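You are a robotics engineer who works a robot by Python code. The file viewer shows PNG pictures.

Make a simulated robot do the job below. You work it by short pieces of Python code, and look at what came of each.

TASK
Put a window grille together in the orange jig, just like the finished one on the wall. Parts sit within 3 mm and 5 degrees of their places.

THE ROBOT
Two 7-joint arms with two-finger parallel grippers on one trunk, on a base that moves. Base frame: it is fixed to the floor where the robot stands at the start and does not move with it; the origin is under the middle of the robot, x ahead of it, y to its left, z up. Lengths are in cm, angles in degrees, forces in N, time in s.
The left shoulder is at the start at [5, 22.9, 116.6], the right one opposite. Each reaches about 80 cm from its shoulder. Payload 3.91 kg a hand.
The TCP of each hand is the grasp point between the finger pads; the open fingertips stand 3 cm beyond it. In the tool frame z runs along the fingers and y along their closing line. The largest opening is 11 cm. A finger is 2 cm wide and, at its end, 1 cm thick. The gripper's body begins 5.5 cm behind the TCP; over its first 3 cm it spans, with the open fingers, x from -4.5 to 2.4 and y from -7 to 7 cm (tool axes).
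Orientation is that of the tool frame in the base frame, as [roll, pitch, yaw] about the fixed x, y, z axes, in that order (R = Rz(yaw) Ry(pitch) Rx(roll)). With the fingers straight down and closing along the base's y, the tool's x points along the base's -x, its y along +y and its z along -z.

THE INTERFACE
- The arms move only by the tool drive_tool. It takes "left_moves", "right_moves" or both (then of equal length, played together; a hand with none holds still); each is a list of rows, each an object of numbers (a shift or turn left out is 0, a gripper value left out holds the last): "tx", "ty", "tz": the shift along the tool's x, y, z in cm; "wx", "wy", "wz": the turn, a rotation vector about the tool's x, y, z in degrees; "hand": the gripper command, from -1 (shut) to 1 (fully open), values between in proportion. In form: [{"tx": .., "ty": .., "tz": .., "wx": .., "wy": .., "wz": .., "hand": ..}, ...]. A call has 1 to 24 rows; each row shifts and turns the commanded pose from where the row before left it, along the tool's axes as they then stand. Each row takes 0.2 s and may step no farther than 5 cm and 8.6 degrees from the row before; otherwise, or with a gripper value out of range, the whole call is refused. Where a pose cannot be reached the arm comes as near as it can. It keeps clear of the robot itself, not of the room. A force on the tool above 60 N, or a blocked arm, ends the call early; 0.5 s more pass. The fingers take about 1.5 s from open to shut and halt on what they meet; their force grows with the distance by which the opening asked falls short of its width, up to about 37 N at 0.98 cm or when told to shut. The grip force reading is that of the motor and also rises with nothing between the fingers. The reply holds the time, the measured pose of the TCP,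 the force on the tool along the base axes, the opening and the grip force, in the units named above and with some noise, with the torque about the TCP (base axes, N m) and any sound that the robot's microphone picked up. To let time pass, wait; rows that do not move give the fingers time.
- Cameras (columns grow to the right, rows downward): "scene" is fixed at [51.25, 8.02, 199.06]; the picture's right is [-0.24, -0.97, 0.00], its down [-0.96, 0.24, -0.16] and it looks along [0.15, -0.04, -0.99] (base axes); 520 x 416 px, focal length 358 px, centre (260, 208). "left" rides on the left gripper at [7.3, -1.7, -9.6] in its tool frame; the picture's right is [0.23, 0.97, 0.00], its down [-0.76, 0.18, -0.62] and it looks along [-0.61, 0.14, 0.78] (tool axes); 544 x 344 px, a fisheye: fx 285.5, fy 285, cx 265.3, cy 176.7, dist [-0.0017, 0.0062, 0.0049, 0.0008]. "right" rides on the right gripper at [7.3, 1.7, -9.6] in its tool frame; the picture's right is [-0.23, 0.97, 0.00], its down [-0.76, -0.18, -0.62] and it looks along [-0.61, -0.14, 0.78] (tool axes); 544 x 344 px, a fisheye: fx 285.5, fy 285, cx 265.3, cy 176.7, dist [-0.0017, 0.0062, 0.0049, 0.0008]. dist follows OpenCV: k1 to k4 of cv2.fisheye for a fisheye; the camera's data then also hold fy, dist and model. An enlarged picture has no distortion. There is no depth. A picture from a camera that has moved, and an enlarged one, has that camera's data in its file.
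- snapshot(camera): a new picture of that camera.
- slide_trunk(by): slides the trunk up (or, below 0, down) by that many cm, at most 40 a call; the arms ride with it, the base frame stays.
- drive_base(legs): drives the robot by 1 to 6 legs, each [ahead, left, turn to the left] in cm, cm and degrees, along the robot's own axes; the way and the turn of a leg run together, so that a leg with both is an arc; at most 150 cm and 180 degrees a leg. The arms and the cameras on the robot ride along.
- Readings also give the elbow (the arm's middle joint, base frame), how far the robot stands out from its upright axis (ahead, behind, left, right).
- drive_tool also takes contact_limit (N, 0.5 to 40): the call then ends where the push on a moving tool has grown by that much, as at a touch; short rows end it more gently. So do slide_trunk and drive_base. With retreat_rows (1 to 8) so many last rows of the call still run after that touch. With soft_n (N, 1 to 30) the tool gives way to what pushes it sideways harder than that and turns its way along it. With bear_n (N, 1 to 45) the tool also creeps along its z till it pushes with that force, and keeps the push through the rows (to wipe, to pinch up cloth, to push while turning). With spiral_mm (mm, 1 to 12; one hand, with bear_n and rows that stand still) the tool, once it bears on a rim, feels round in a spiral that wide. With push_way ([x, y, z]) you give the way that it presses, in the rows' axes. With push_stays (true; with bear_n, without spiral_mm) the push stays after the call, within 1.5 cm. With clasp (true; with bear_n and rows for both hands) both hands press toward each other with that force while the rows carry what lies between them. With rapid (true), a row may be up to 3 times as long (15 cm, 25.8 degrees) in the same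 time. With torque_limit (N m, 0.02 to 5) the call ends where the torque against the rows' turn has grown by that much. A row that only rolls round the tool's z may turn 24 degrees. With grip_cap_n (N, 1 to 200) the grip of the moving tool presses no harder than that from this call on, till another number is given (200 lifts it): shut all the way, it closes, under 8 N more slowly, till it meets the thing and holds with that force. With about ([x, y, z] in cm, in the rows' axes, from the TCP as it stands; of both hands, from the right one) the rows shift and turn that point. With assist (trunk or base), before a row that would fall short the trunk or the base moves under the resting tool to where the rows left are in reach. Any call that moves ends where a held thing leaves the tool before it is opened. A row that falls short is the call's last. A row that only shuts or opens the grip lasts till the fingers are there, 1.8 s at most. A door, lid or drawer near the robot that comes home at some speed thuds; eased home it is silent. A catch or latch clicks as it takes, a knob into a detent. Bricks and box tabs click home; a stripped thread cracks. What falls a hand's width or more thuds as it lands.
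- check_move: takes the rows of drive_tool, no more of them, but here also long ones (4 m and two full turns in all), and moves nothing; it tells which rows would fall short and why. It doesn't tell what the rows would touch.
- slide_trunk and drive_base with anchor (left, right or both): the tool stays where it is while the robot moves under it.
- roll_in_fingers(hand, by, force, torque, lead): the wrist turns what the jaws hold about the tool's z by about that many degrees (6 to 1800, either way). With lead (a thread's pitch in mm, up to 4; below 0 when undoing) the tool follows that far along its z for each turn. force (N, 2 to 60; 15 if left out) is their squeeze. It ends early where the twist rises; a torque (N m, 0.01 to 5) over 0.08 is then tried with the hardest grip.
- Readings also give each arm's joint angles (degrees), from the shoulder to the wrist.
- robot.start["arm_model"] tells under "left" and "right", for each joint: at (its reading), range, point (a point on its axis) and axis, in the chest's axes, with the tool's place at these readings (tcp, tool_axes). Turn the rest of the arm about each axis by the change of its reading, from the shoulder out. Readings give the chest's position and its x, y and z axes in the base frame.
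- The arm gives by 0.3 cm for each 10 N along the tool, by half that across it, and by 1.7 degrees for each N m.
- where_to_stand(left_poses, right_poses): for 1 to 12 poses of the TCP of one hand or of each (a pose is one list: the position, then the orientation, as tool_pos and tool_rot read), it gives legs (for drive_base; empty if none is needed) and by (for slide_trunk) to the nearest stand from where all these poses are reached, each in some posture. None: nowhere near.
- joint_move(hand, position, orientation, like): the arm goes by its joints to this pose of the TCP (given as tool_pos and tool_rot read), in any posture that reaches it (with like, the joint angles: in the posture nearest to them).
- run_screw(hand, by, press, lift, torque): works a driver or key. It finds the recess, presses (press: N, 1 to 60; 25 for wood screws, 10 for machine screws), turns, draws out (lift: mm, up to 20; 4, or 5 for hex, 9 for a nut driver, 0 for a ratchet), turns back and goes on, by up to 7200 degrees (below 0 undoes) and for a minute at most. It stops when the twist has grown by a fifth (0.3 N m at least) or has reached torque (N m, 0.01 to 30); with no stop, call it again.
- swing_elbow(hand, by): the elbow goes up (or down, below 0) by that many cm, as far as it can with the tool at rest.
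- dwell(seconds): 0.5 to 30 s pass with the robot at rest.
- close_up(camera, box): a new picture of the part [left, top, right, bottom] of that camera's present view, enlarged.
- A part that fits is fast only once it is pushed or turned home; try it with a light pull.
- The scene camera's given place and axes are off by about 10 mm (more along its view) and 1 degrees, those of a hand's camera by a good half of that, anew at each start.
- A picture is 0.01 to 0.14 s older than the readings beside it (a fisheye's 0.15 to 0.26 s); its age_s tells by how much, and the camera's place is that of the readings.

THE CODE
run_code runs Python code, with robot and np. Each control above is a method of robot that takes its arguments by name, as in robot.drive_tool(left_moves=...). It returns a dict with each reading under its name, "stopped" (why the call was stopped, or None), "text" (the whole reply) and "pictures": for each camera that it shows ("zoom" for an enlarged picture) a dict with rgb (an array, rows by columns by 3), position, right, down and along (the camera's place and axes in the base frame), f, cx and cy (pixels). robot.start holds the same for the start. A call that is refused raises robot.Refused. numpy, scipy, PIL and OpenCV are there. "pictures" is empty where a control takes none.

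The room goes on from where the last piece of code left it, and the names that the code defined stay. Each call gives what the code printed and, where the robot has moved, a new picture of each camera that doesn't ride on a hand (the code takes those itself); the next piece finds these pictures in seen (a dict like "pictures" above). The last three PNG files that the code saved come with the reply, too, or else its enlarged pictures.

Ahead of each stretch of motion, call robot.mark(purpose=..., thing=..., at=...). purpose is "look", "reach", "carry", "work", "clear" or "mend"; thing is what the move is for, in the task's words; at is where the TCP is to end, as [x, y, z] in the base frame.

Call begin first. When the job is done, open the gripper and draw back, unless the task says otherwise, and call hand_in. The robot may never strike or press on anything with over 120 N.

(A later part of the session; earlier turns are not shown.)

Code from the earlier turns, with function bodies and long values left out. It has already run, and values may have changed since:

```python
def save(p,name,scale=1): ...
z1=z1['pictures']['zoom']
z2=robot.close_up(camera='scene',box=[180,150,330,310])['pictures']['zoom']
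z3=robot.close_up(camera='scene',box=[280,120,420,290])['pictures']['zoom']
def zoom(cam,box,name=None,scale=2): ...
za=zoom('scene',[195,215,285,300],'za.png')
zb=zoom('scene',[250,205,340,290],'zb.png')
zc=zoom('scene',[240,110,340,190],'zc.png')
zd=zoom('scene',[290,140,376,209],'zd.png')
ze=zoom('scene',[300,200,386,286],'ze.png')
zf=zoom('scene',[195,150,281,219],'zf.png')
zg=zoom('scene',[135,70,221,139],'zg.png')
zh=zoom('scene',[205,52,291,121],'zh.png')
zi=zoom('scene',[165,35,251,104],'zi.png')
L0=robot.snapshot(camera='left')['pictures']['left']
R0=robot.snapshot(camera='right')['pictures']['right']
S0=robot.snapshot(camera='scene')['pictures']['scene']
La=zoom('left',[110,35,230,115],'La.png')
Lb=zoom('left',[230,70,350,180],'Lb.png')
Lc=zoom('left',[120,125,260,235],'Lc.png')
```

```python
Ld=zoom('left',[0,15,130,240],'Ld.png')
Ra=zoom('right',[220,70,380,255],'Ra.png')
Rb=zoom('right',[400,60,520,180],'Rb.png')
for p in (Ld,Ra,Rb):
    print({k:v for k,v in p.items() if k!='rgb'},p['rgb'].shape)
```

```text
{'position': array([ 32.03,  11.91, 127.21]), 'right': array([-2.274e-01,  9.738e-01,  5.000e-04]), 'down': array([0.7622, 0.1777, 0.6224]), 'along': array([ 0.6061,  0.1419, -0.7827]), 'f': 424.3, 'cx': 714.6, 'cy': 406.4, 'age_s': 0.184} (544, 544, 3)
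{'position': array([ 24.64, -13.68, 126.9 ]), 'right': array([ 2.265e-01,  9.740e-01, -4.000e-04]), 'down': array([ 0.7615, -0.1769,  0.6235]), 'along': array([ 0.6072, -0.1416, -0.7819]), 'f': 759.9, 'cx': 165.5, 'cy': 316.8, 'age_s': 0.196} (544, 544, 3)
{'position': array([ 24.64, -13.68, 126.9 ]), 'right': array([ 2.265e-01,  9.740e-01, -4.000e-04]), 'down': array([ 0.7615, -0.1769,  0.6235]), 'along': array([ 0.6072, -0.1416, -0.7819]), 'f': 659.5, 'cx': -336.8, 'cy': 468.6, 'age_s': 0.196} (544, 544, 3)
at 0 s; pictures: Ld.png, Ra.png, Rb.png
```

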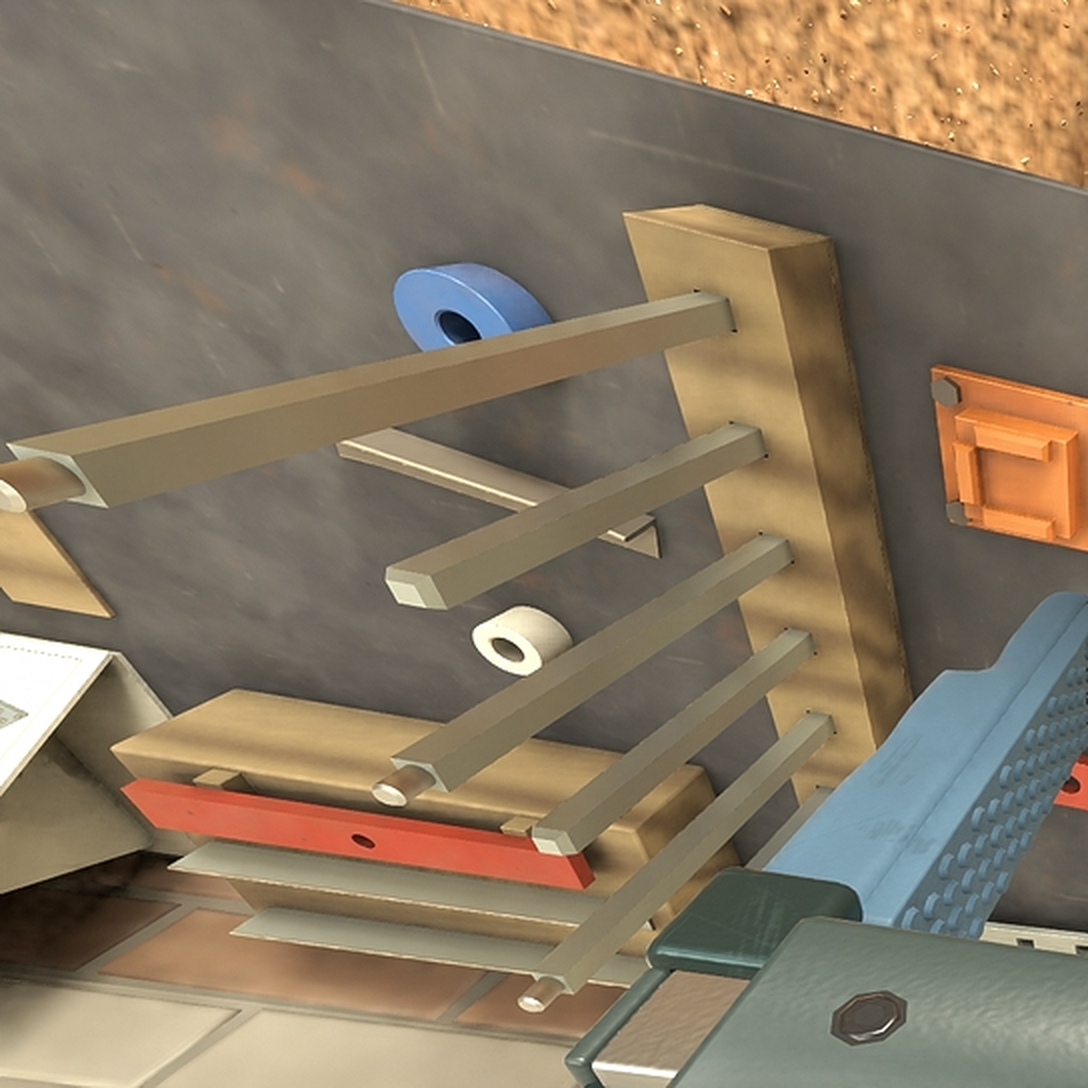

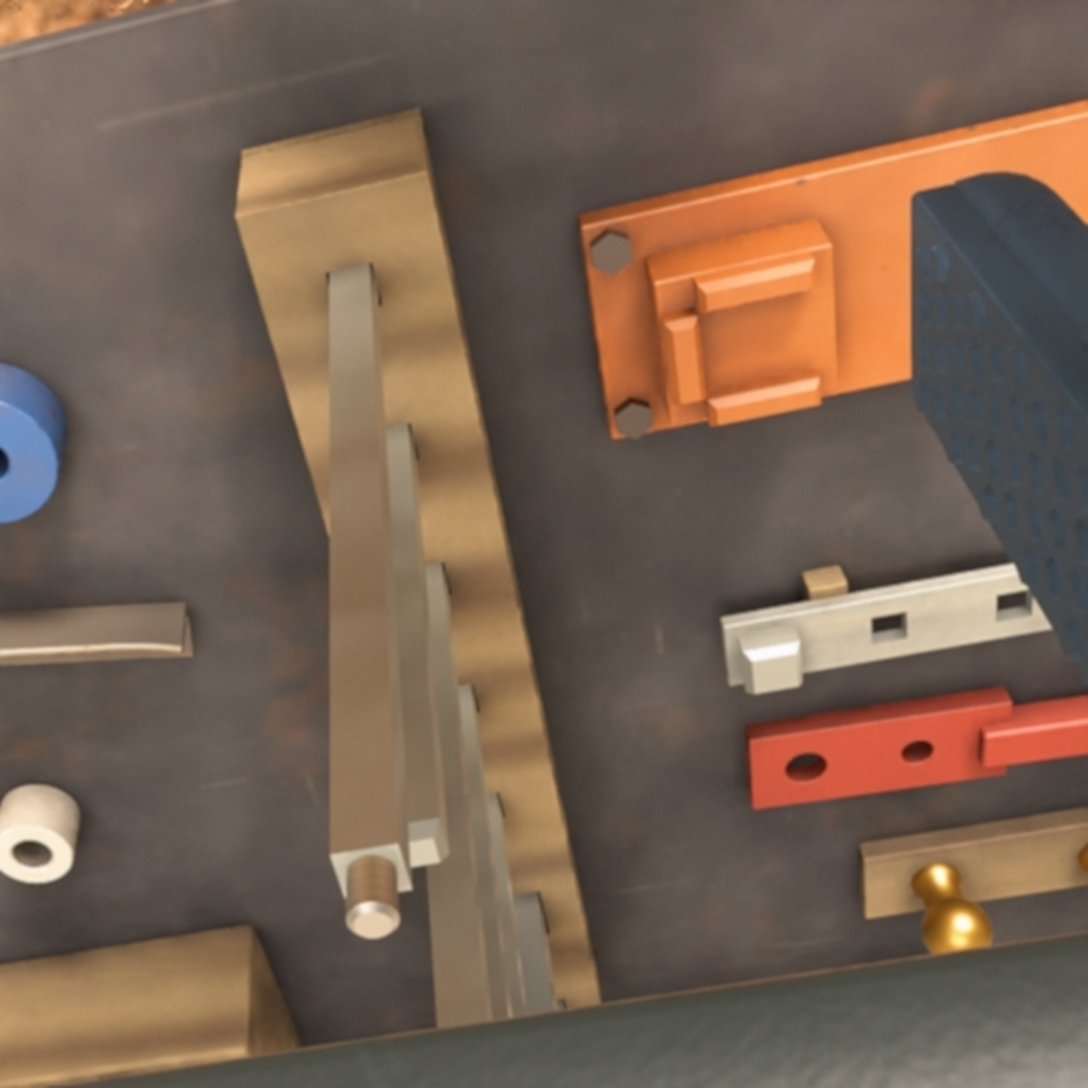

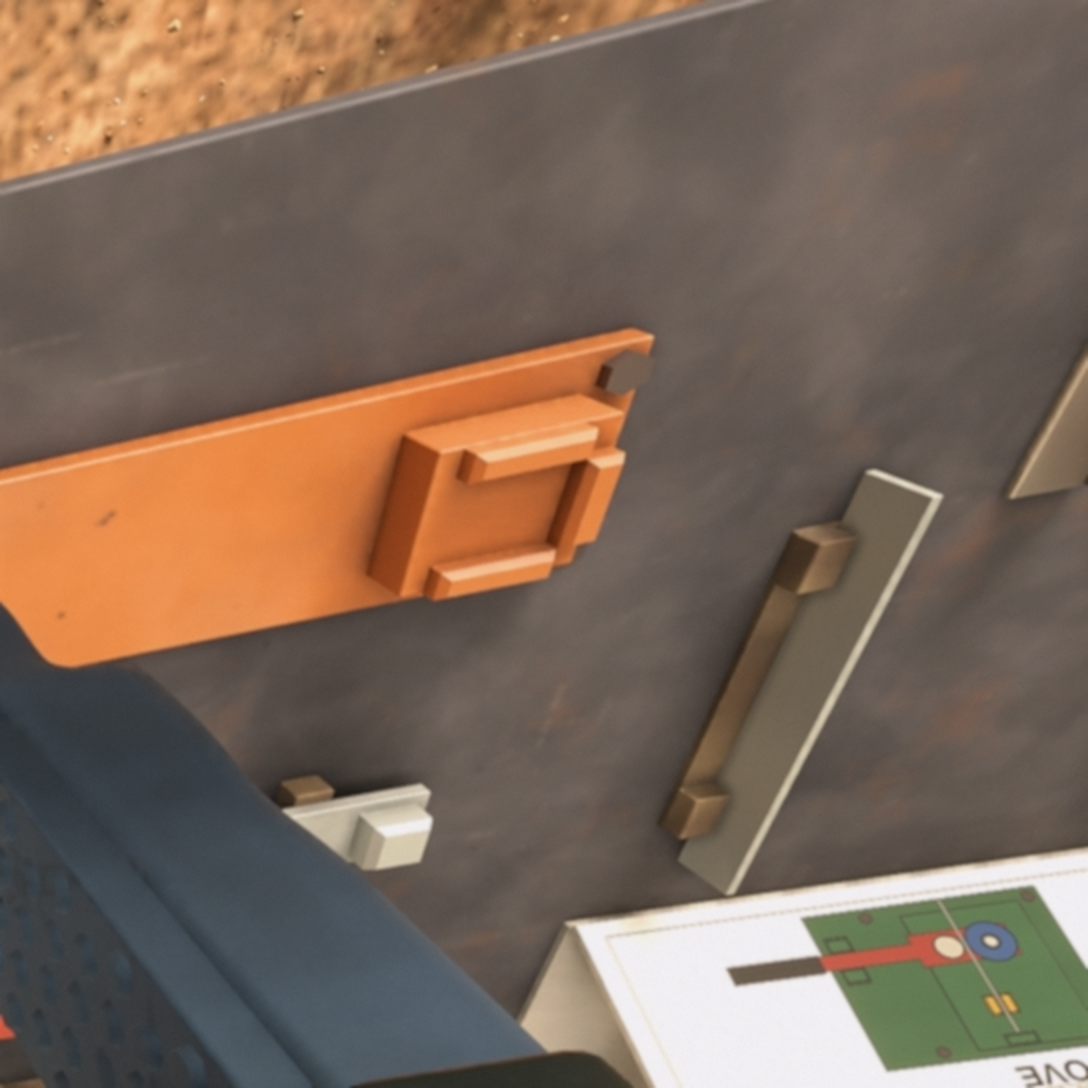

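```python
from scipy.spatial.transform import Rotation as Rot
from scipy.optimize import least_squares
import cv2
np.set_printoptions(precision=2,suppress=True,linewidth=150)
for p in (za,zb,zc,zd,ze,zf,zg,zh,zi,z1,z2,z3,S0): p['cam']='scene'
for p in (La,Lb,Lc,Ld,L0): p['cam']='left'
for p in (Ra,Rb,R0): p['cam']='right'
CAL={c:np.zeros(6) for c in ('scene','left','right')}
def campose(p,cal=None):
    c=(cal or CAL)[p['cam']]
    M=np.stack([p['right'],p['down'],p['along']],1)
    U,_,Vt=np.linalg.svd(M);M=U@Vt
    return np.array(p['position'])+M@c[:3], M@Rot.from_rotvec(np.radians(c[3:])).as_matrix()
def proj(p,X,cal=None,s=2):
    o,M=campose(p,cal); q=(np.asarray(X,float)-o)@M
    if p.get('model')=='fisheye':
        r=np.hypot(q[...,0],q[...,1]); th=np.arctan2(r,q[...,2]);k=p['dist']
        td=th*(1+k[0]*th**2+k[1]*th**4+k[2]*th**6+k[3]*th**8)
        return s*np.stack([p['f']*td*q[...,0]/r+p['cx'],p['fy']*td*q[...,1]/r+p['cy']],-1)
    return s*np.stack([p['f']*q[...,0]/q[...,2]+p['cx'],p['f']*q[...,1]/q[...,2]+p['cy']],-1)
def ray(p,uv,cal=None,s=2):
    o,M=campose(p,cal)
    d=M@np.array([(uv[0]/s-p['cx'])/p['f'],(uv[1]/s-p['cy'])/p['f'],1]);return o,d/np.linalg.norm(d)
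def onz(p,uv,z,cal=None):
    o,d=ray(p,uv,cal);return o+d*(z-o[2])/d[2]
def onax(p,uv,ax,v,cal=None):
    o,d=ray(p,uv,cal);return o+d*(v-o[ax])/d[ax]
def tri(obs,cal=None):
    A=np.zeros((3,3));b=np.zeros(3)
    for p,uv in obs:
        o,d=ray(p,uv,cal);P=np.eye(3)-np.outer(d,d);A+=P;b+=P@o
    return np.linalg.solve(A,b)
OBS={
'Bnl':[(za,(222,773)),(Lb,(776,251)),(Rb,(631,371))],
'Bfl':[(za,(180,585)),(Lb,(674,528))],
'Bnr':[(zb,(699,608)),(ze,(234,650)),(La,(193,384)),(Ra,(610,252)),(Ld,(944,391))],
'Bfr':[(zb,(651,425)),(ze,(185,468)),(La,(224,670)),(Ra,(633,419))],
's1':[(za,(688,500)),(La,(992,767)),(Rb,(61,615)),(zb,(150,598))],
's2':[(za,(812,497)),(La,(828,694)),(zb,(274,595))],
'h1':[(za,(346,202)),(Lb,(198,875)),(Lc,(1028,400))],
'h2':[(za,(477,169)),(Lc,(872,370))],
'h3':[(za,(608,136)),(Lc,(712,339)),(zb,(70,234))],
'h4':[(za,(738,103)),(Lc,(548,308)),(zb,(200,201)),(Ra,(1013,603))],
'h5':[(za,(869,70)),(zb,(330,168)),(Ra,(889,626))],
'f1':[(zf,(263,453)),(Lc,(871,808))],
'f2':[(zf,(514,392)),(Lc,(653,773))],
'f3':[(zf,(764,330)),(Lc,(428,738))],
'b1':[(ze,(719,673)),(Ra,(373,921)),(Ld,(5,495))],
'b2':[(ze,(595,472)),(Ld,(404,593)),(Ra,(424,851))],
'b3':[(ze,(570,268)),(Ld,(388,794))],
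'b4':[(ze,(484,92)),(Ld,(547,845)),(zb,(953,43))],
'b5':[(zd,(562,573)),(Ld,(531,1002))],
'rk1':[(ze,(611,734)),(Ld,(624,213)),(Ra,(236,216))],
'rk2':[(ze,(447,777)),(Ld,(769,250)),(Ra,(429,171))],
}
def bundle(OBS,level=[('Bnl','Bfl','Bnr','Bfr'),('h1','h2','h3','h4','h5'),('f1','f2','f3'),('rk1','rk2'),('b2','b4'),('b3','b5'),('s1','s2')],verbose=True):
    names=list(OBS);cams=['scene','left','right']
    x0=np.concatenate([CAL[c] for c in cams]+[tri(OBS[n]) for n in names])
    sig={'scene':np.array([.6,.6,1.2,.6,.6,.6]),'left':np.array([.35,.35,.5,.35,.35,.35]),'right':np.array([.35,.35,.5,.35,.35,.35])}
    def unpack(x):
        return {c:x[6*i:6*i+6] for i,c in enumerate(cams)},{n:x[18+3*i:21+3*i] for i,n in enumerate(names)}
    def res(x):
        cal,P=unpack(x);r=[cal[c]/sig[c] for c in cams]
        for n in names:
            for p,uv in OBS[n]: r.append((proj(p,P[n],cal)-uv)/1.5)
        for g in level:
            zs=np.array([P[n][2] for n in g]);r.append((zs-zs.mean())/0.02)
        return np.concatenate(r)
    s=least_squares(res,x0);cal,P=unpack(s.x)
    if verbose:
        print(cal)
        for n in names: print(n,P[n],[np.round(proj(p,P[n],cal)-uv,1).tolist() for p,uv in OBS[n]])
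    return cal,P
cal,P=bundle(OBS)
CAL.update(cal)
```

```text
{'scene': array([ 0.19, -0.75,  1.  ,  0.04,  0.39, -0.4 ]), 'left': array([ 0.12, -0.03, -1.02, -0.26, -0.24, -0.28]), 'right': array([ 0.11, -0.13,  0.63, -0.17, -0.09,  0.18])}
Bnl [46.71 24.52 81.66] [[-1.2, 1.0], [-0.4, -0.1], [-0.5, 0.4]]
Bfl [52.9  24.5  81.65] [[0.1, 0.5], [-0.1, 0.4]]
Bnr [46.94 -9.78 81.65] [[2.0, 0.7], [0.5, 0.0], [0.3, -0.1], [1.5, 0.5], [0.1, 1.2]]
Bfr [53.15 -9.77 81.66] [[0.9, -0.8], [1.0, -0.3], [1.6, -1.1], [0.2, 0.9]]
s1 [51.6   7.73 81.2 ] [[0.1, 0.1], [-0.1, 0.6], [-0.5, -0.8], [-0.3, 0.1]]
s2 [50.72  3.75 81.19] [[-0.2, 0.2], [-0.6, 0.1], [-0.6, 0.2]]
h1 [63.81 16.43 82.03] [[-0.4, -0.5], [-0.4, -0.1], [0.4, -0.5]]
h2 [63.83 11.96 82.02] [[-0.1, -0.2], [-0.0, -0.3]]
h3 [63.85  7.47 82.02] [[0.1, 0.2], [-0.3, 0.2], [-0.3, 0.2]]
h4 [63.89  2.99 82.02] [[0.7, -0.0], [-0.3, 0.6], [0.3, -0.0], [1.2, -0.6]]
h5 [63.94 -1.5  82.03] [[-0.2, -0.2], [0.4, -0.2], [0.1, -0.6]]
f1 [79.26 14.51 84.14] [[0.2, -0.1], [0.3, 0.0]]
f2 [79.29  7.55 84.14] [[0.3, 0.0], [0.3, 0.2]]
f3 [79.36  0.57 84.14] [[0.1, -0.0], [0.1, 0.0]]
b1 [ 44.7  -17.53 109.09] [[0.4, -2.6], [1.6, -0.9], [-0.9, -1.1]]
b2 [ 50.1  -17.49 102.63] [[-1.6, 2.5], [2.0, 0.7], [-3.2, 1.7]]
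b3 [ 55.59 -17.48 106.18] [[0.5, 0.1], [0.5, -0.0]]
b4 [ 61.07 -17.46 102.62] [[-0.3, -0.4], [-0.4, 0.8], [0.1, 0.8]]
b5 [ 66.54 -17.41 106.18] [[0.1, 0.2], [-0.1, 0.6]]
rk1 [ 41.64 -20.33  85.13] [[-0.1, -0.6], [-0.9, 0.1], [0.5, -0.7]]
rk2 [ 41.61 -14.77  85.13] [[-2.1, -0.7], [-1.1, -0.9], [-0.7, -0.1]]
at 0 s; pictures: none, as the robot has not moved
```

```python
def T(n,obs):
    X=tri(obs);print(n,X,[np.round(proj(p,X)-uv,1).tolist() for p,uv in obs]);return X
print('bottom rail corners')
for p,uv in [(za,(160,202)),(za,(181,291)),(zb,(492,84)),(zb,(514,170)),(Lb,(460,868)),(Ra,(722,627))]: print(onz(p,uv,82.02))
print('hole1')
for uv in [(324,186),(361,179),(369,216),(332,225)]: print(onz(za,uv,82.02))
for uv in [(176,849),(230,859),(219,902),(166,892)]: print(onz(Lb,uv,82.02))
T('plugL top',[(za,(209,235)),(Lb,(386,947)),(Rb,(397,852))])
T('plugR top',[(zb,(463,130)),(Ra,(776,675))])
T('plugL top nl',[(za,(190,267)),(Lb,(428,927))])
T('plugL top fr',[(za,(228,203)),(Lb,(344,967))])
T('plugL base nl',[(za,(185,278)),(Lb,(435,881))])
T('plugL base nr',[(za,(251,260)),(Lb,(352,866))])
print('jig')
T('padL inner near',[(za,(408,708)),(Lb,(458,236)),(Rb,(440,453))])
T('padL inner far',[(za,(371,552)),(Lb,(394,476)),(Rb,(401,597))])
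T('padL outer near',[(za,(244,752)),(Lb,(725,296)),(Rb,(622,412))])
T('padR inner near',[(zb,(513,641)),(La,(482,503)),(Ra,(832,245))])
T('padR inner far',[(zb,(474,489)),(La,(489,729))])
T('padR outer near',[(zb,(673,602)),(La,(218,442)),(Ra,(655,283))])
T('plate nl',[(za,(207,804)),(Lb,(822,210)),(Rb,(654,336))])
T('plate nr',[(zb,(728,629)),(La,(162,327)),(Ra,(581,221))])
T('wallL near top c',[(za,(325,716)),(Lb,(577,308))])
T('wallL far top c',[(za,(294,585)),(Lb,(518,501))])
T('wallL end top c',[(za,(240,673)),(Lb,(662,433))])
T('wallR near top c',[(zb,(587,609)),(La,(350,513))])
T('wallR far top c',[(zb,(553,483)),(La,(362,702))])
T('wallR end top c',[(zb,(640,528)),(La,(240,575))])
T('rack bottom nl',[(ze,(413,767)),(Ld,(833,238)),(Ra,(419,110))])
print('top rail')
T('top nl',[(zc,(92,547)),(Lc,(497,829))])
T('th1',[(zc,(254,453)),(Lc,(316,840))])
for uv in [(64,465),(92,547),(965,285),(937,204),(254,453),(386,413),(518,373),(648,334),(778,295)]: print(onz(zc,uv,82.5))
print('bars')
T('b1 shoulder',[(ze,(692,702)),(Ld,(75,456)),(Ra,(400,845))])
T('b1 shoulder',[(ze,(739,691)),(Ld,(7,443)),(Ra,(332,855))])
T('b1 shoulder',[(ze,(680,654)),(Ld,(107,507)),(Ra,(412,889))])
T('b3 shoulder',[(ze,(544,301)),(Ld,(433,764))])
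T('b3 shoulder',[(ze,(533,256)),(Ld,(447,791))])
for uv in [(489,688),(443,521),(398,358),(349,196)]: print('bar foot nl',onz(ze,uv,85.13))
print(onz(zd,(373,770),85.13))
print('posts foot')
for uv in [(292,570),(383,546),(268,482),(224,324),(313,299),(200,238)]: print(onz(zd,uv,85.13))
for z in (95,96,97,98,99):
    print(z,[onz(zd,uv,z)[:2] for uv in [(360,474),(456,449),(429,355),(333,380)]],[onz(zd,uv,z)[:2] for uv in [(283,206),(378,182),(353,91),(257,113)]])
```

```text
bottom rail corners
[65.26 22.4  82.02]
[62.22 22.36 82.02]
[65.38 -7.46 82.02]
[62.4  -7.44 82.02]
[62.2  22.35 82.02]
[62.59 -7.55 82.02]
hole1
[64.48 17.01 82.02]
[64.42 15.77 82.02]
[63.16 15.79 82.02]
[63.16 17.04 82.02]
[63.21 15.8  82.02]
[63.19 17.07 82.02]
[64.46 17.08 82.02]
[64.47 15.8  82.02]
plugL top [63.77 20.84 83.52] [[0.9, -3.7], [-4.3, 0.1], [5.0, -3.6]]
plugR top [63.96 -5.97 83.61] [[0.9, -0.6], [0.9, -0.5]]
plugL top nl [62.76 21.67 83.8 ] [[0.2, -0.1], [0.3, 0.0]]
plugL top fr [64.52 20.09 83.54] [[-0.9, 0.3], [-1.3, -0.2]]
plugL base nl [62.62 21.99 82.11] [[3.9, -1.6], [5.8, 0.7]]
plugL base nr [62.66 19.88 82.12] [[0.3, -0.1], [0.4, 0.1]]
jig
padL inner near [47.34 18.1  83.23] [[-2.1, 1.5], [-3.5, 0.7], [-0.6, 0.0]]
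padL inner far [52.41 18.15 83.25] [[-2.2, 1.9], [-3.3, 2.0], [-1.1, -0.3]]
padL outer near [47.28 23.45 83.16] [[-0.5, -0.1], [-1.3, -0.1], [0.6, -0.4]]
padR inner near [47.48 -3.38 83.14] [[0.2, -0.5], [-0.4, 0.0], [0.5, -0.6]]
padR inner far [52.49 -3.37 83.16] [[-0.1, -0.0], [-0.1, -0.1]]
padR outer near [47.46 -8.71 83.21] [[-0.5, -0.8], [-1.6, -1.0], [0.6, -0.6]]
plate nl [45.88 25.23 81.22] [[-0.2, -0.1], [-0.7, 0.1], [0.4, -0.4]]
plate nr [ 46.06 -10.56  81.02] [[-0.3, 0.1], [1.0, -3.6], [-0.4, 2.7]]
wallL near top c [47.79 20.56 84.17] [[-0.3, 0.2], [-0.6, -0.0]]
wallL far top c [52.02 20.66 83.86] [[-0.4, 0.2], [-0.8, -0.1]]
wallL end top c [49.75 22.87 84.37] [[-0.4, 0.2], [-0.8, -0.0]]
wallR near top c [47.95 -5.8  84.08] [[-1.8, -0.7], [-2.7, -2.1]]
wallR far top c [52.07 -5.8  84.08] [[-0.6, -0.2], [-0.9, -0.6]]
wallR end top c [49.98 -8.24 83.77] [[0.8, 0.3], [1.2, 0.9]]
rack bottom nl [ 41.68 -14.82  80.07] [[0.1, 0.4], [0.1, 1.0], [-0.2, -0.9]]
top rail
top nl [85.55  2.34 82.06] [[-1.5, 0.1], [-1.4, -0.4]]
th1 [87.27 -3.53 82.31] [[0.6, 0.0], [0.6, 0.2]]
[88.28  2.55 82.5 ]
[85.41  2.31 82.5 ]
[ 87.25 -27.34  82.5 ]
[ 90.13 -27.2   82.5 ]
[87.22 -3.49 82.5 ]
[87.51 -7.96 82.5 ]
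[ 87.8  -12.45  82.5 ]
[ 88.08 -16.88  82.5 ]
[ 88.36 -21.33  82.5 ]
bars
b1 shoulder [ 44.03 -16.91 108.06] [[-0.3, -0.5], [-1.6, 0.1], [0.2, -1.2]]
b1 shoulder [ 44.01 -18.13 108.09] [[-1.1, -0.2], [-1.0, -0.6], [-0.9, 0.3]]
b1 shoulder [ 45.24 -16.96 108.06] [[0.3, 0.9], [2.0, 0.6], [-0.7, 1.0]]
b3 shoulder [ 54.96 -16.81 105.12] [[-0.6, -0.4], [-0.7, -0.3]]
b3 shoulder [ 56.18 -16.89 105.1 ] [[0.6, 0.3], [0.6, 0.3]]
bar foot nl [ 43.96 -16.91  85.13]
bar foot nl [ 49.46 -16.92  85.13]
bar foot nl [ 54.91 -16.92  85.13]
bar foot nl [ 60.43 -16.79  85.13]
[ 65.89 -16.79  85.13]
posts foot
[ 71.65 -16.12  85.13]
[ 71.7  -18.67  85.13]
[ 74.14 -16.12  85.13]
[ 78.65 -16.11  85.13]
[ 78.75 -18.64  85.13]
[ 81.13 -16.1   85.13]
95 [array([ 71.87, -16.3 ]), array([ 71.92, -18.76]), array([ 74.37, -18.75]), array([ 74.32, -16.28])] [array([ 78.9 , -16.25]), array([ 78.93, -18.7 ]), array([ 81.35, -18.72]), array([ 81.37, -16.24])]
96 [array([ 71.68, -16.07]), array([ 71.72, -18.51]), array([ 74.15, -18.5 ]), array([ 74.1 , -16.05])] [array([ 78.64, -16.01]), array([ 78.67, -18.45]), array([ 81.07, -18.46]), array([ 81.08, -16.01])]
97 [array([ 71.49, -15.84]), array([ 71.53, -18.25]), array([ 73.94, -18.24]), array([ 73.89, -15.82])] [array([ 78.38, -15.78]), array([ 78.41, -18.19]), array([ 80.78, -18.21]), array([ 80.8 , -15.78])]
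98 [array([ 71.29, -15.61]), array([ 71.34, -18.  ]), array([ 73.72, -17.99]), array([ 73.67, -15.59])] [array([ 78.12, -15.55]), array([ 78.15, -17.94]), array([ 80.5 , -17.95]), array([ 80.51, -15.55])]
99 [array([ 71.1 , -15.37]), array([ 71.15, -17.74]), array([ 73.5 , -17.73]), array([ 73.46, -15.36])] [array([ 77.86, -15.32]), array([ 77.89, -17.68]), array([ 80.21, -17.7 ]), array([ 80.23, -15.32])]
at 0 s; pictures: none, as the robot has not moved
```

```python
for x in (88,89,90,91,92,93):
    a=onax(zg,(178,428),0,x);b=onax(zh,(896,281),0,x);c=onax(zg,(388,738),0,x);d=onax(zh,(853,647),0,x)
    print(x,a,b,c,d,np.linalg.norm(a-b),np.linalg.norm(c-d))
print('wall/table edge',onz(zc,(0,310),80.1),onz(zc,(970,80),80.1))
print('table front edge',onz(ze,(720,829),80.1),onz(ze,(1036,748),80.1),onz(S0,(105,732),80.1))
print('box',onz(zd,(680,338),80.1),onz(zc,(962,128),80.1))
for uv in [(15,770),(370,690),(385,765),(722,581),(752,722)]: print('lever',onz(zf,uv,81.5))
for uv in [(154,435),(188,569),(884,399),(849,266)]: print('finial board',onz(zf,uv,81.1))
T('fb',[(zf,(188,569)),(Lc,(979,716))])
T('fb',[(zf,(884,399)),(Lc,(359,613))])
print('ball dia',np.linalg.norm(onz(zf,(463,392),84.14)-onz(zf,(565,392),84.14)))
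print(onz(Lc,(635,714),81.1),onz(Lc,(701,714),81.1),onax(Lc,(671,687),0,79.29-0.95))
```

```text
88 [ 88.    21.12 130.03] [ 88.    -5.8  130.42] [ 88.    21.12 115.96] [ 88.    -5.79 116.33] 26.92738829907431 26.909968161868527
89 [ 89.    21.5  128.13] [ 89.    -6.17 128.53] [ 89.    21.49 113.67] [ 89.    -6.17 114.05] 27.676821263947378 27.658916296020923
90 [ 90.    21.88 126.24] [ 90.    -6.55 126.65] [ 90.    21.87 111.38] [ 90.    -6.54 111.77] 28.42625422882044 28.407864430173323
91 [ 91.    22.25 124.34] [ 91.    -6.92 124.76] [ 91.    22.24 109.09] [ 91.    -6.91 109.49] 29.175687193693506 29.156812564325726
92 [ 92.    22.63 122.44] [ 92.    -7.29 122.88] [ 92.    22.62 106.8 ] [ 92.    -7.28 107.21] 29.925120158566568 29.90576069847813
93 [ 93.    23.   120.55] [ 93.    -7.67 120.99] [ 93.    22.99 104.51] [ 93.    -7.66 104.93] 30.674553123439633 30.65470883263053
wall/table edge [94.7   3.26 80.1 ] [ 94.85 -30.17  80.1 ]
table front edge [ 37.28 -24.26  80.1 ] [ 37.29 -35.34  80.1 ] [37.03 76.83 80.1 ]
box [ 76.38 -29.59  80.1 ] [ 93.29 -29.45  80.1 ]
lever [72.87 23.19 81.5 ]
lever [72.73 13.3  81.5 ]
lever [70.61 13.36 81.5 ]
lever [73.38  3.22 81.5 ]
lever [69.38  3.35 81.5 ]
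finial board [81.19 17.52 81.1 ]
finial board [77.28 17.43 81.1 ]
finial board [77.38 -2.38 81.1 ]
finial board [81.3  -2.36 81.1 ]
fb [77.26 17.44 81.21] [[-0.9, 0.2], [-0.7, -0.1]]
fb [77.35 -2.38 81.24] [[0.1, 0.0], [0.1, 0.0]]
ball dia 2.7579888490528273
[79.93  6.43 81.1 ] [79.42  8.55 81.1 ] [78.34  7.48 81.18]
at 0 s; pictures: none, as the robot has not moved
```

```python
for nm,p,uv in [('short L top',zg,(427,181)),('short R top',zh,(563,172)),('ball L',zi,(251,378)),('ball M',zi,(491,211)),('ball R',zi,(781,256))]:
    print(nm,onax(p,uv,0,93.55))
def wts(**k):
    try:
        r=robot.where_to_stand(**k);print(r['text'])
    except robot.Refused as e: print('refused',e)
for yaw in (90,-90):
    wts(right_poses=[[87.8,-12.45,84,180,0,yaw]])
    wts(left_poses=[[87.8,-12.45,84,180,0,yaw]])
wts(left_poses=[[79.3,14.5,86,180,0,180],[79.3,0.5,86,180,0,180],[50,7.4,115,180,0,180]])
wts(right_poses=[[80,-17.4,94,180,0,180],[44.7,-17.5,107,180,0,180],[50,7.4,128,180,0,180],[50,21,100,180,0,180]])
zz=zoom('scene',[220,290,400,416],'zz.png')
zy=zoom('left',[360,0,544,150],'zy.png')
zx=zoom('right',[0,0,180,170],'zx.png')
```

```text
short L top [ 93.55  16.68 126.22]
short R top [ 93.55  -1.29 126.45]
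ball L [ 93.55  12.19 131.77]
ball M [ 93.55   7.67 134.84]
ball R [ 93.55   3.15 131.9 ]
legs: [[15.0, -7.5, 0.0], [0.0, 0.0, 60.0]]
by: -10.0
legs: [[15.0, -15.0, 0.0], [0.0, 0.0, -60.0]]
by: -10.0
legs: [[15.0, -7.5, 0.0], [0.0, 0.0, 60.0]]
by: -10.0
legs: [[15.0, -15.0, 0.0], [0.0, 0.0, -60.0]]
by: -10.0
legs: [[15.0, -7.5, 0.0], [0.0, 0.0, -30.0]]
by: -10.0
legs: [[15.0, 7.5, 0.0], [0.0, 0.0, 30.0]]
by: -10.0
at 0 s; pictures: scene, zz.png, zy.png, zx.png
```

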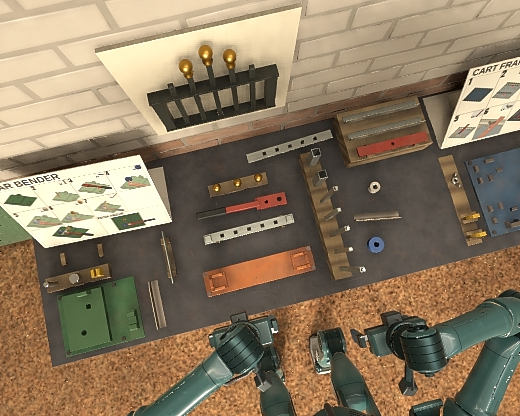

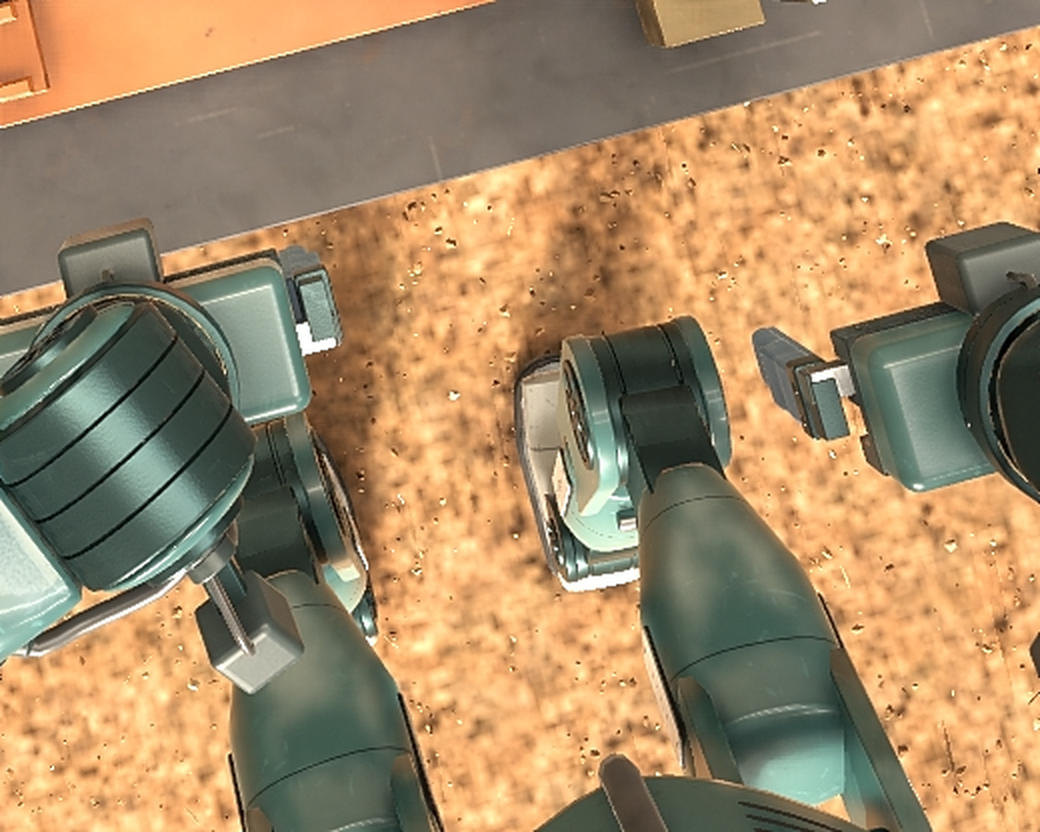

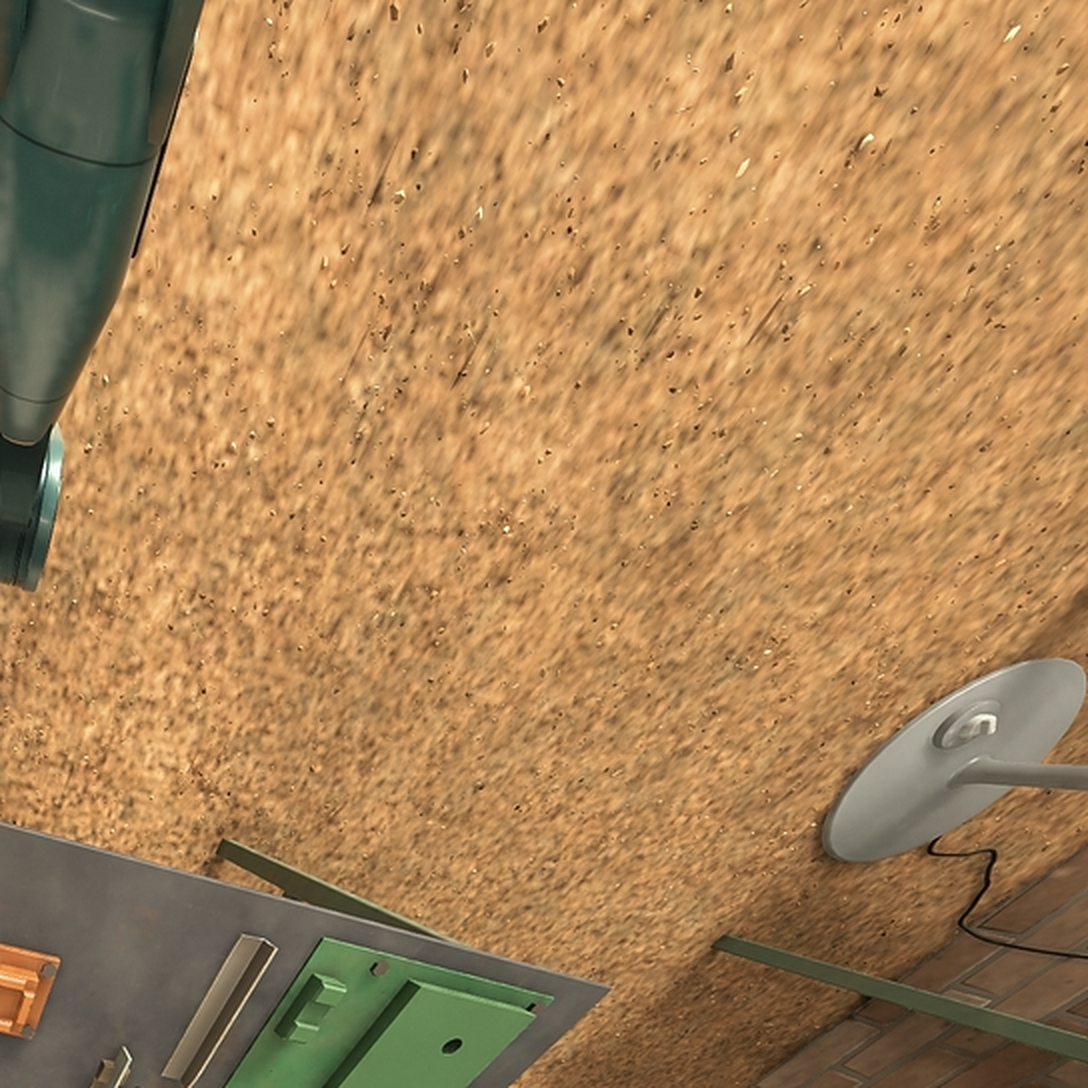

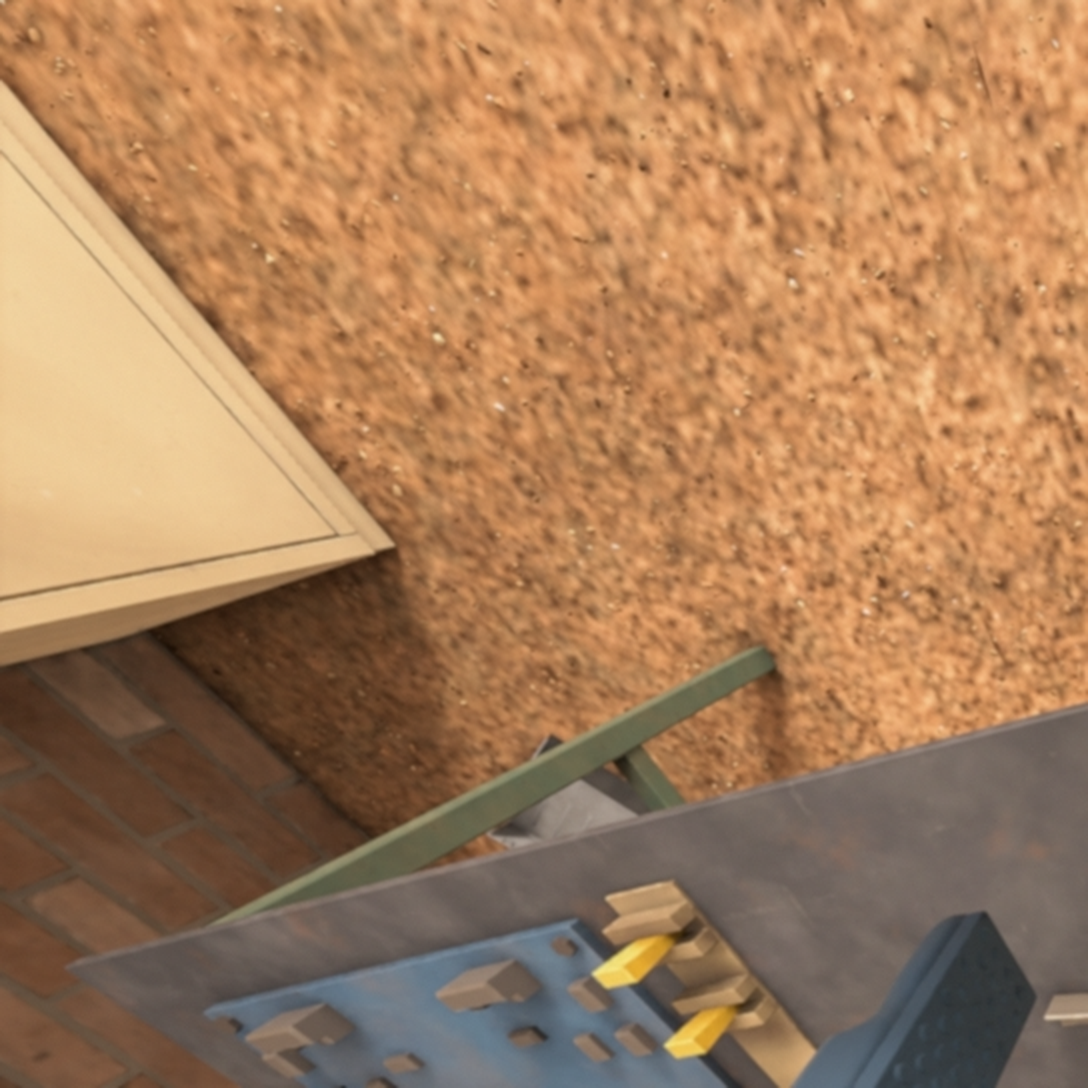

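```python
zz['cam']='scene'
_zoom=zoom
def zoom(cam,box,name=None,scale=2):
    z=robot.close_up(camera=cam,box=[float(b) for b in box])['pictures']['zoom'];z['cam']=cam
    if name: save(z,name,scale)
    return z
def snap(cam,name=None,scale=2):
    z=robot.snapshot(camera=cam)['pictures'][cam];z['cam']=cam
    if name: save(z,name,scale)
    return z
def ray(p,uv,cal=None,s=2):
    o,M=campose(p,cal)
    if p.get('model')=='fisheye':
        a=np.array([(uv[0]/s-p['cx'])/p['f'],(uv[1]/s-p['cy'])/p['fy']]);td=np.linalg.norm(a);k=p['dist'];th=td
        for _ in range(20): th=td/(1+k[0]*th**2+k[1]*th**4+k[2]*th**6+k[3]*th**8)
        d=M@np.array([*(a/td*np.sin(th)),np.cos(th)]);return o,d
    d=M@np.array([(uv[0]/s-p['cx'])/p['f'],(uv[1]/s-p['cy'])/p['f'],1]);return o,d/np.linalg.norm(d)
tl=np.array(robot.start['left_tool_pos']);tr=np.array(robot.start['right_tool_pos'])
Z={c:np.zeros(6) for c in CAL}
for c in (Z,CAL):
    print('L body',onz(L0,(165,418),tl[2]+5.5,c)-tl,onz(L0,(870,510),tl[2]+5.5,c)-tl)
    print('R body',onz(R0,(110,535),tr[2]+5.5,c)-tr,onz(R0,(945,422),tr[2]+5.5,c)-tr)
    print('L tips',onz(L0,(327,220),tl[2]-3,c)-tl,onz(L0,(720,301),tl[2]-3,c)-tl)
    print('R tips',onz(R0,(297,296),tr[2]-3,c)-tr,onz(R0,(737,201),tr[2]-3,c)-tr)
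for z in (125,127,129):
    print(z,[onz(zz,uv,z)-tr for uv in [(858,340),(892,490),(930,245),(1005,224)]])
    print(z,[onz(zz,uv,z)-tl for uv in [(278,260),(310,408),(60,240),(150,218),(248,692),(302,650),(212,655)]])
for z in (80,110,120,130,140): print('torso',onz(zz,(620,757),z),onz(zz,(680,775),z))
print('knee',onz(zz,(640,325),40),onz(zz,(640,325),50))
AM=robot.start['arm_model']
def fk(h,q):
    m=AM[h];R=np.eye(3);t=np.zeros(3);pts=[];axs=[]
    for i in range(7):
        p=R@np.array(m['point'][i])+t;a=R@np.array(m['axis'][i]);a/=np.linalg.norm(a)
        pts.append(p);axs.append(a)
        Q=Rot.from_rotvec(a*np.radians(q[i]-m['at'][i])).as_matrix()
        R=Q@R;t=Q@(t-p)+p
    return R@np.array(m['tcp'])+t,R@np.array(m['tool_axes']).T,np.array(pts),np.array(axs)
print(fk('left',[0]*7)[:3]);print(fk('right',[0]*7)[:3])
zw=zoom('scene',[330,280,520,416],'zw.png')
zv=zoom('scene',[120,290,300,416],'zv.png')
```

```text
L body [-2.37 -5.19  5.5 ] [-2.62  4.07  5.5 ]
R body [-1.33 -7.42  5.5 ] [-1.34  6.02  5.5 ]
L tips [-0.69 -5.6  -3.  ] [-0.64  4.88 -3.  ]
R tips [-0.59 -6.49 -3.  ] [-0.68  5.53 -3.  ]
L body [-1.96 -5.91  5.5 ] [-2.34  5.19  5.5 ]
R body [-1.79 -6.18  5.5 ] [-1.76  5.47  5.5 ]
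L tips [-0.82 -5.94 -3.  ] [-0.81  5.22 -3.  ]
R tips [-0.55 -6.11 -3.  ] [-0.6   5.38 -3.  ]
125 [array([2.68, 4.81, 7.84]), array([-2.26,  5.07,  7.84]), array([5.09, 1.51, 7.84]), array([ 5.14, -1.2 ,  7.84])]
125 [array([ 2.2 , -5.93,  7.3 ]), array([-2.75, -5.81,  7.3 ]), array([4.63, 1.16, 7.3 ]), array([ 4.6, -2. ,  7.3]), array([-10.98,  -1.61,   7.3 ]), array([-10.14,  -3.66,   7.3 ]), array([-9.57, -0.72,  7.3 ])]
127 [array([3.16, 5.3 , 9.84]), array([-1.64,  5.57,  9.84]), array([5.51, 2.1 , 9.84]), array([ 5.55, -0.54,  9.84])]
127 [array([ 2.48, -5.94,  9.3 ]), array([-2.33, -5.82,  9.3 ]), array([4.85, 0.95, 9.3 ]), array([ 4.82, -2.12,  9.3 ]), array([-10.33,  -1.73,   9.3 ]), array([-9.52, -3.74,  9.3 ]), array([-8.97, -0.87,  9.3 ])]
129 [array([ 3.65,  5.8 , 11.84]), array([-1.02,  6.06, 11.84]), array([ 5.93,  2.68, 11.84]), array([ 5.97,  0.12, 11.84])]
129 [array([ 2.77, -5.95, 11.3 ]), array([-1.91, -5.83, 11.3 ]), array([ 5.07,  0.75, 11.3 ]), array([ 5.04, -2.24, 11.3 ]), array([-9.69, -1.86, 11.3 ]), array([-8.9 , -3.81, 11.3 ]), array([-8.36, -1.03, 11.3 ])]
torso [ 5.96 -3.35 80.  ] [ 4.33 -6.21 80.  ]
torso [ 17.67  -0.56 110.  ] [ 16.45  -2.7  110.  ]
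torso [ 21.57   0.36 120.  ] [ 20.49  -1.53 120.  ]
torso [ 25.47   1.29 130.  ] [ 24.53  -0.36 130.  ]
torso [ 29.37   2.22 140.  ] [ 28.56   0.81 140.  ]
knee [ 18.59 -16.42  40.  ] [ 20.71 -14.9   50.  ]
(array([  5.  ,  22.9 , -79.99]), array([[-1.,  0.,  0.],
       [ 0.,  1., -0.],
       [-0., -0., -1.]]), array([[  5.  ,  16.46,   0.  ],
       [  5.  ,  22.9 ,   0.  ],
       [  5.  ,  22.9 ,  -9.3 ],
       [  7.  ,  22.9 , -31.  ],
       [  5.  ,  22.89, -40.59],
       [  5.  ,  22.9 , -60.99],
       [  5.  ,  22.9 , -66.49]]))
(array([  5.01, -22.91, -79.99]), array([[-1.,  0.,  0.],
       [ 0.,  1.,  0.],
       [-0.,  0., -1.]]), array([[  5.  , -16.46,   0.  ],
       [  5.  , -22.9 ,   0.  ],
       [  5.  , -22.91,  -9.3 ],
       [  7.  , -22.9 , -31.  ],
       [  5.  , -22.91, -40.59],
       [  5.01, -22.91, -60.99],
       [  5.01, -22.91, -66.49]]))
at 0 s; pictures: zw.png, zv.png
```

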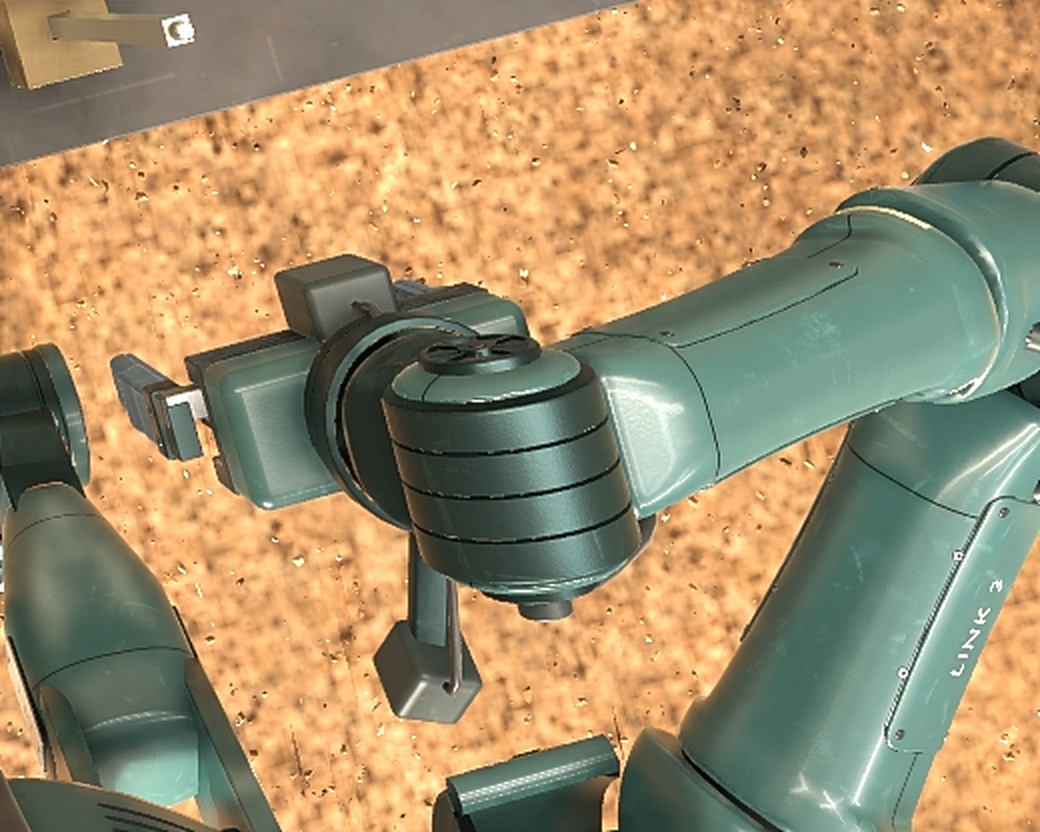

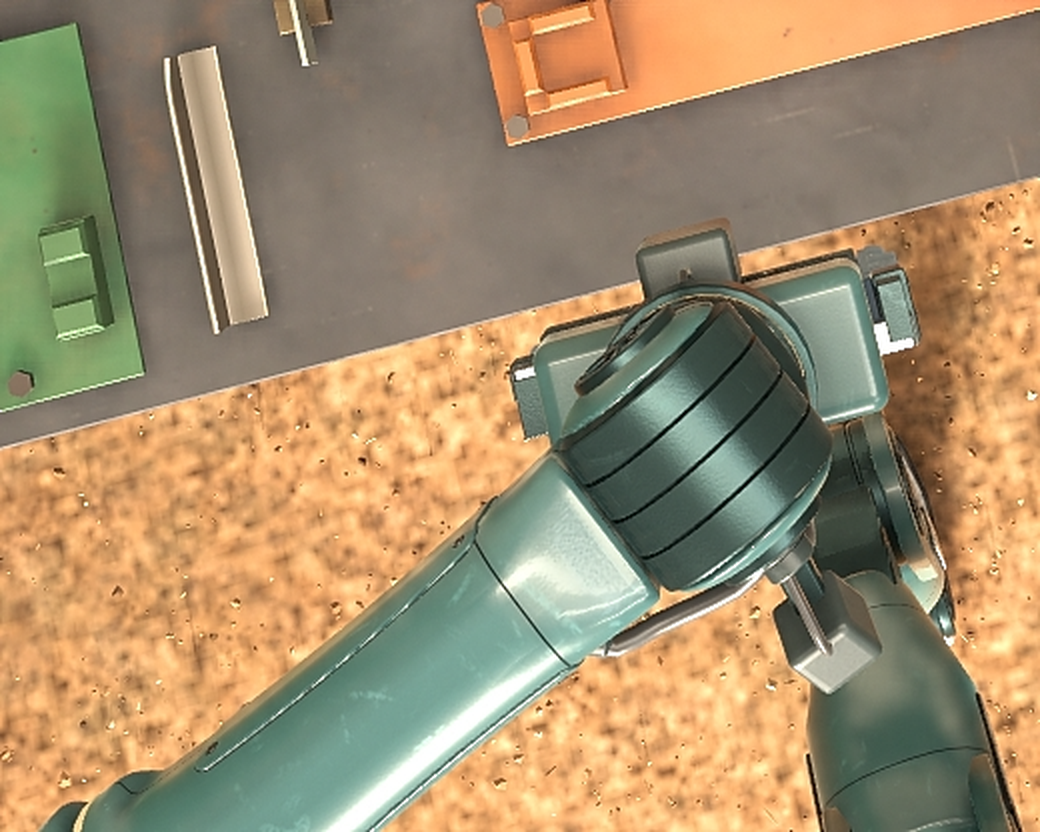

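```python
for x in (70,75,80,84,88,92):
    print(x);wts(left_poses=[[x,22.9,97,180,0,180]],right_poses=[[x,-22.9,97,180,0,180]])
zu=zoom('scene',[300,350,386,416],'zu.png')
```

```text
70
legs: [[22.5, 0.0, 0.0]]
by: -10.0
75
legs: [[22.5, 0.0, 0.0]]
by: -10.0
80
legs: [[22.5, 0.0, 0.0]]
by: -10.0
84
legs: [[22.5, 0.0, 0.0]]
by: -10.0
88
legs: None
by: None
92
legs: None
by: None
at 0 s; pictures: scene, zu.png
```

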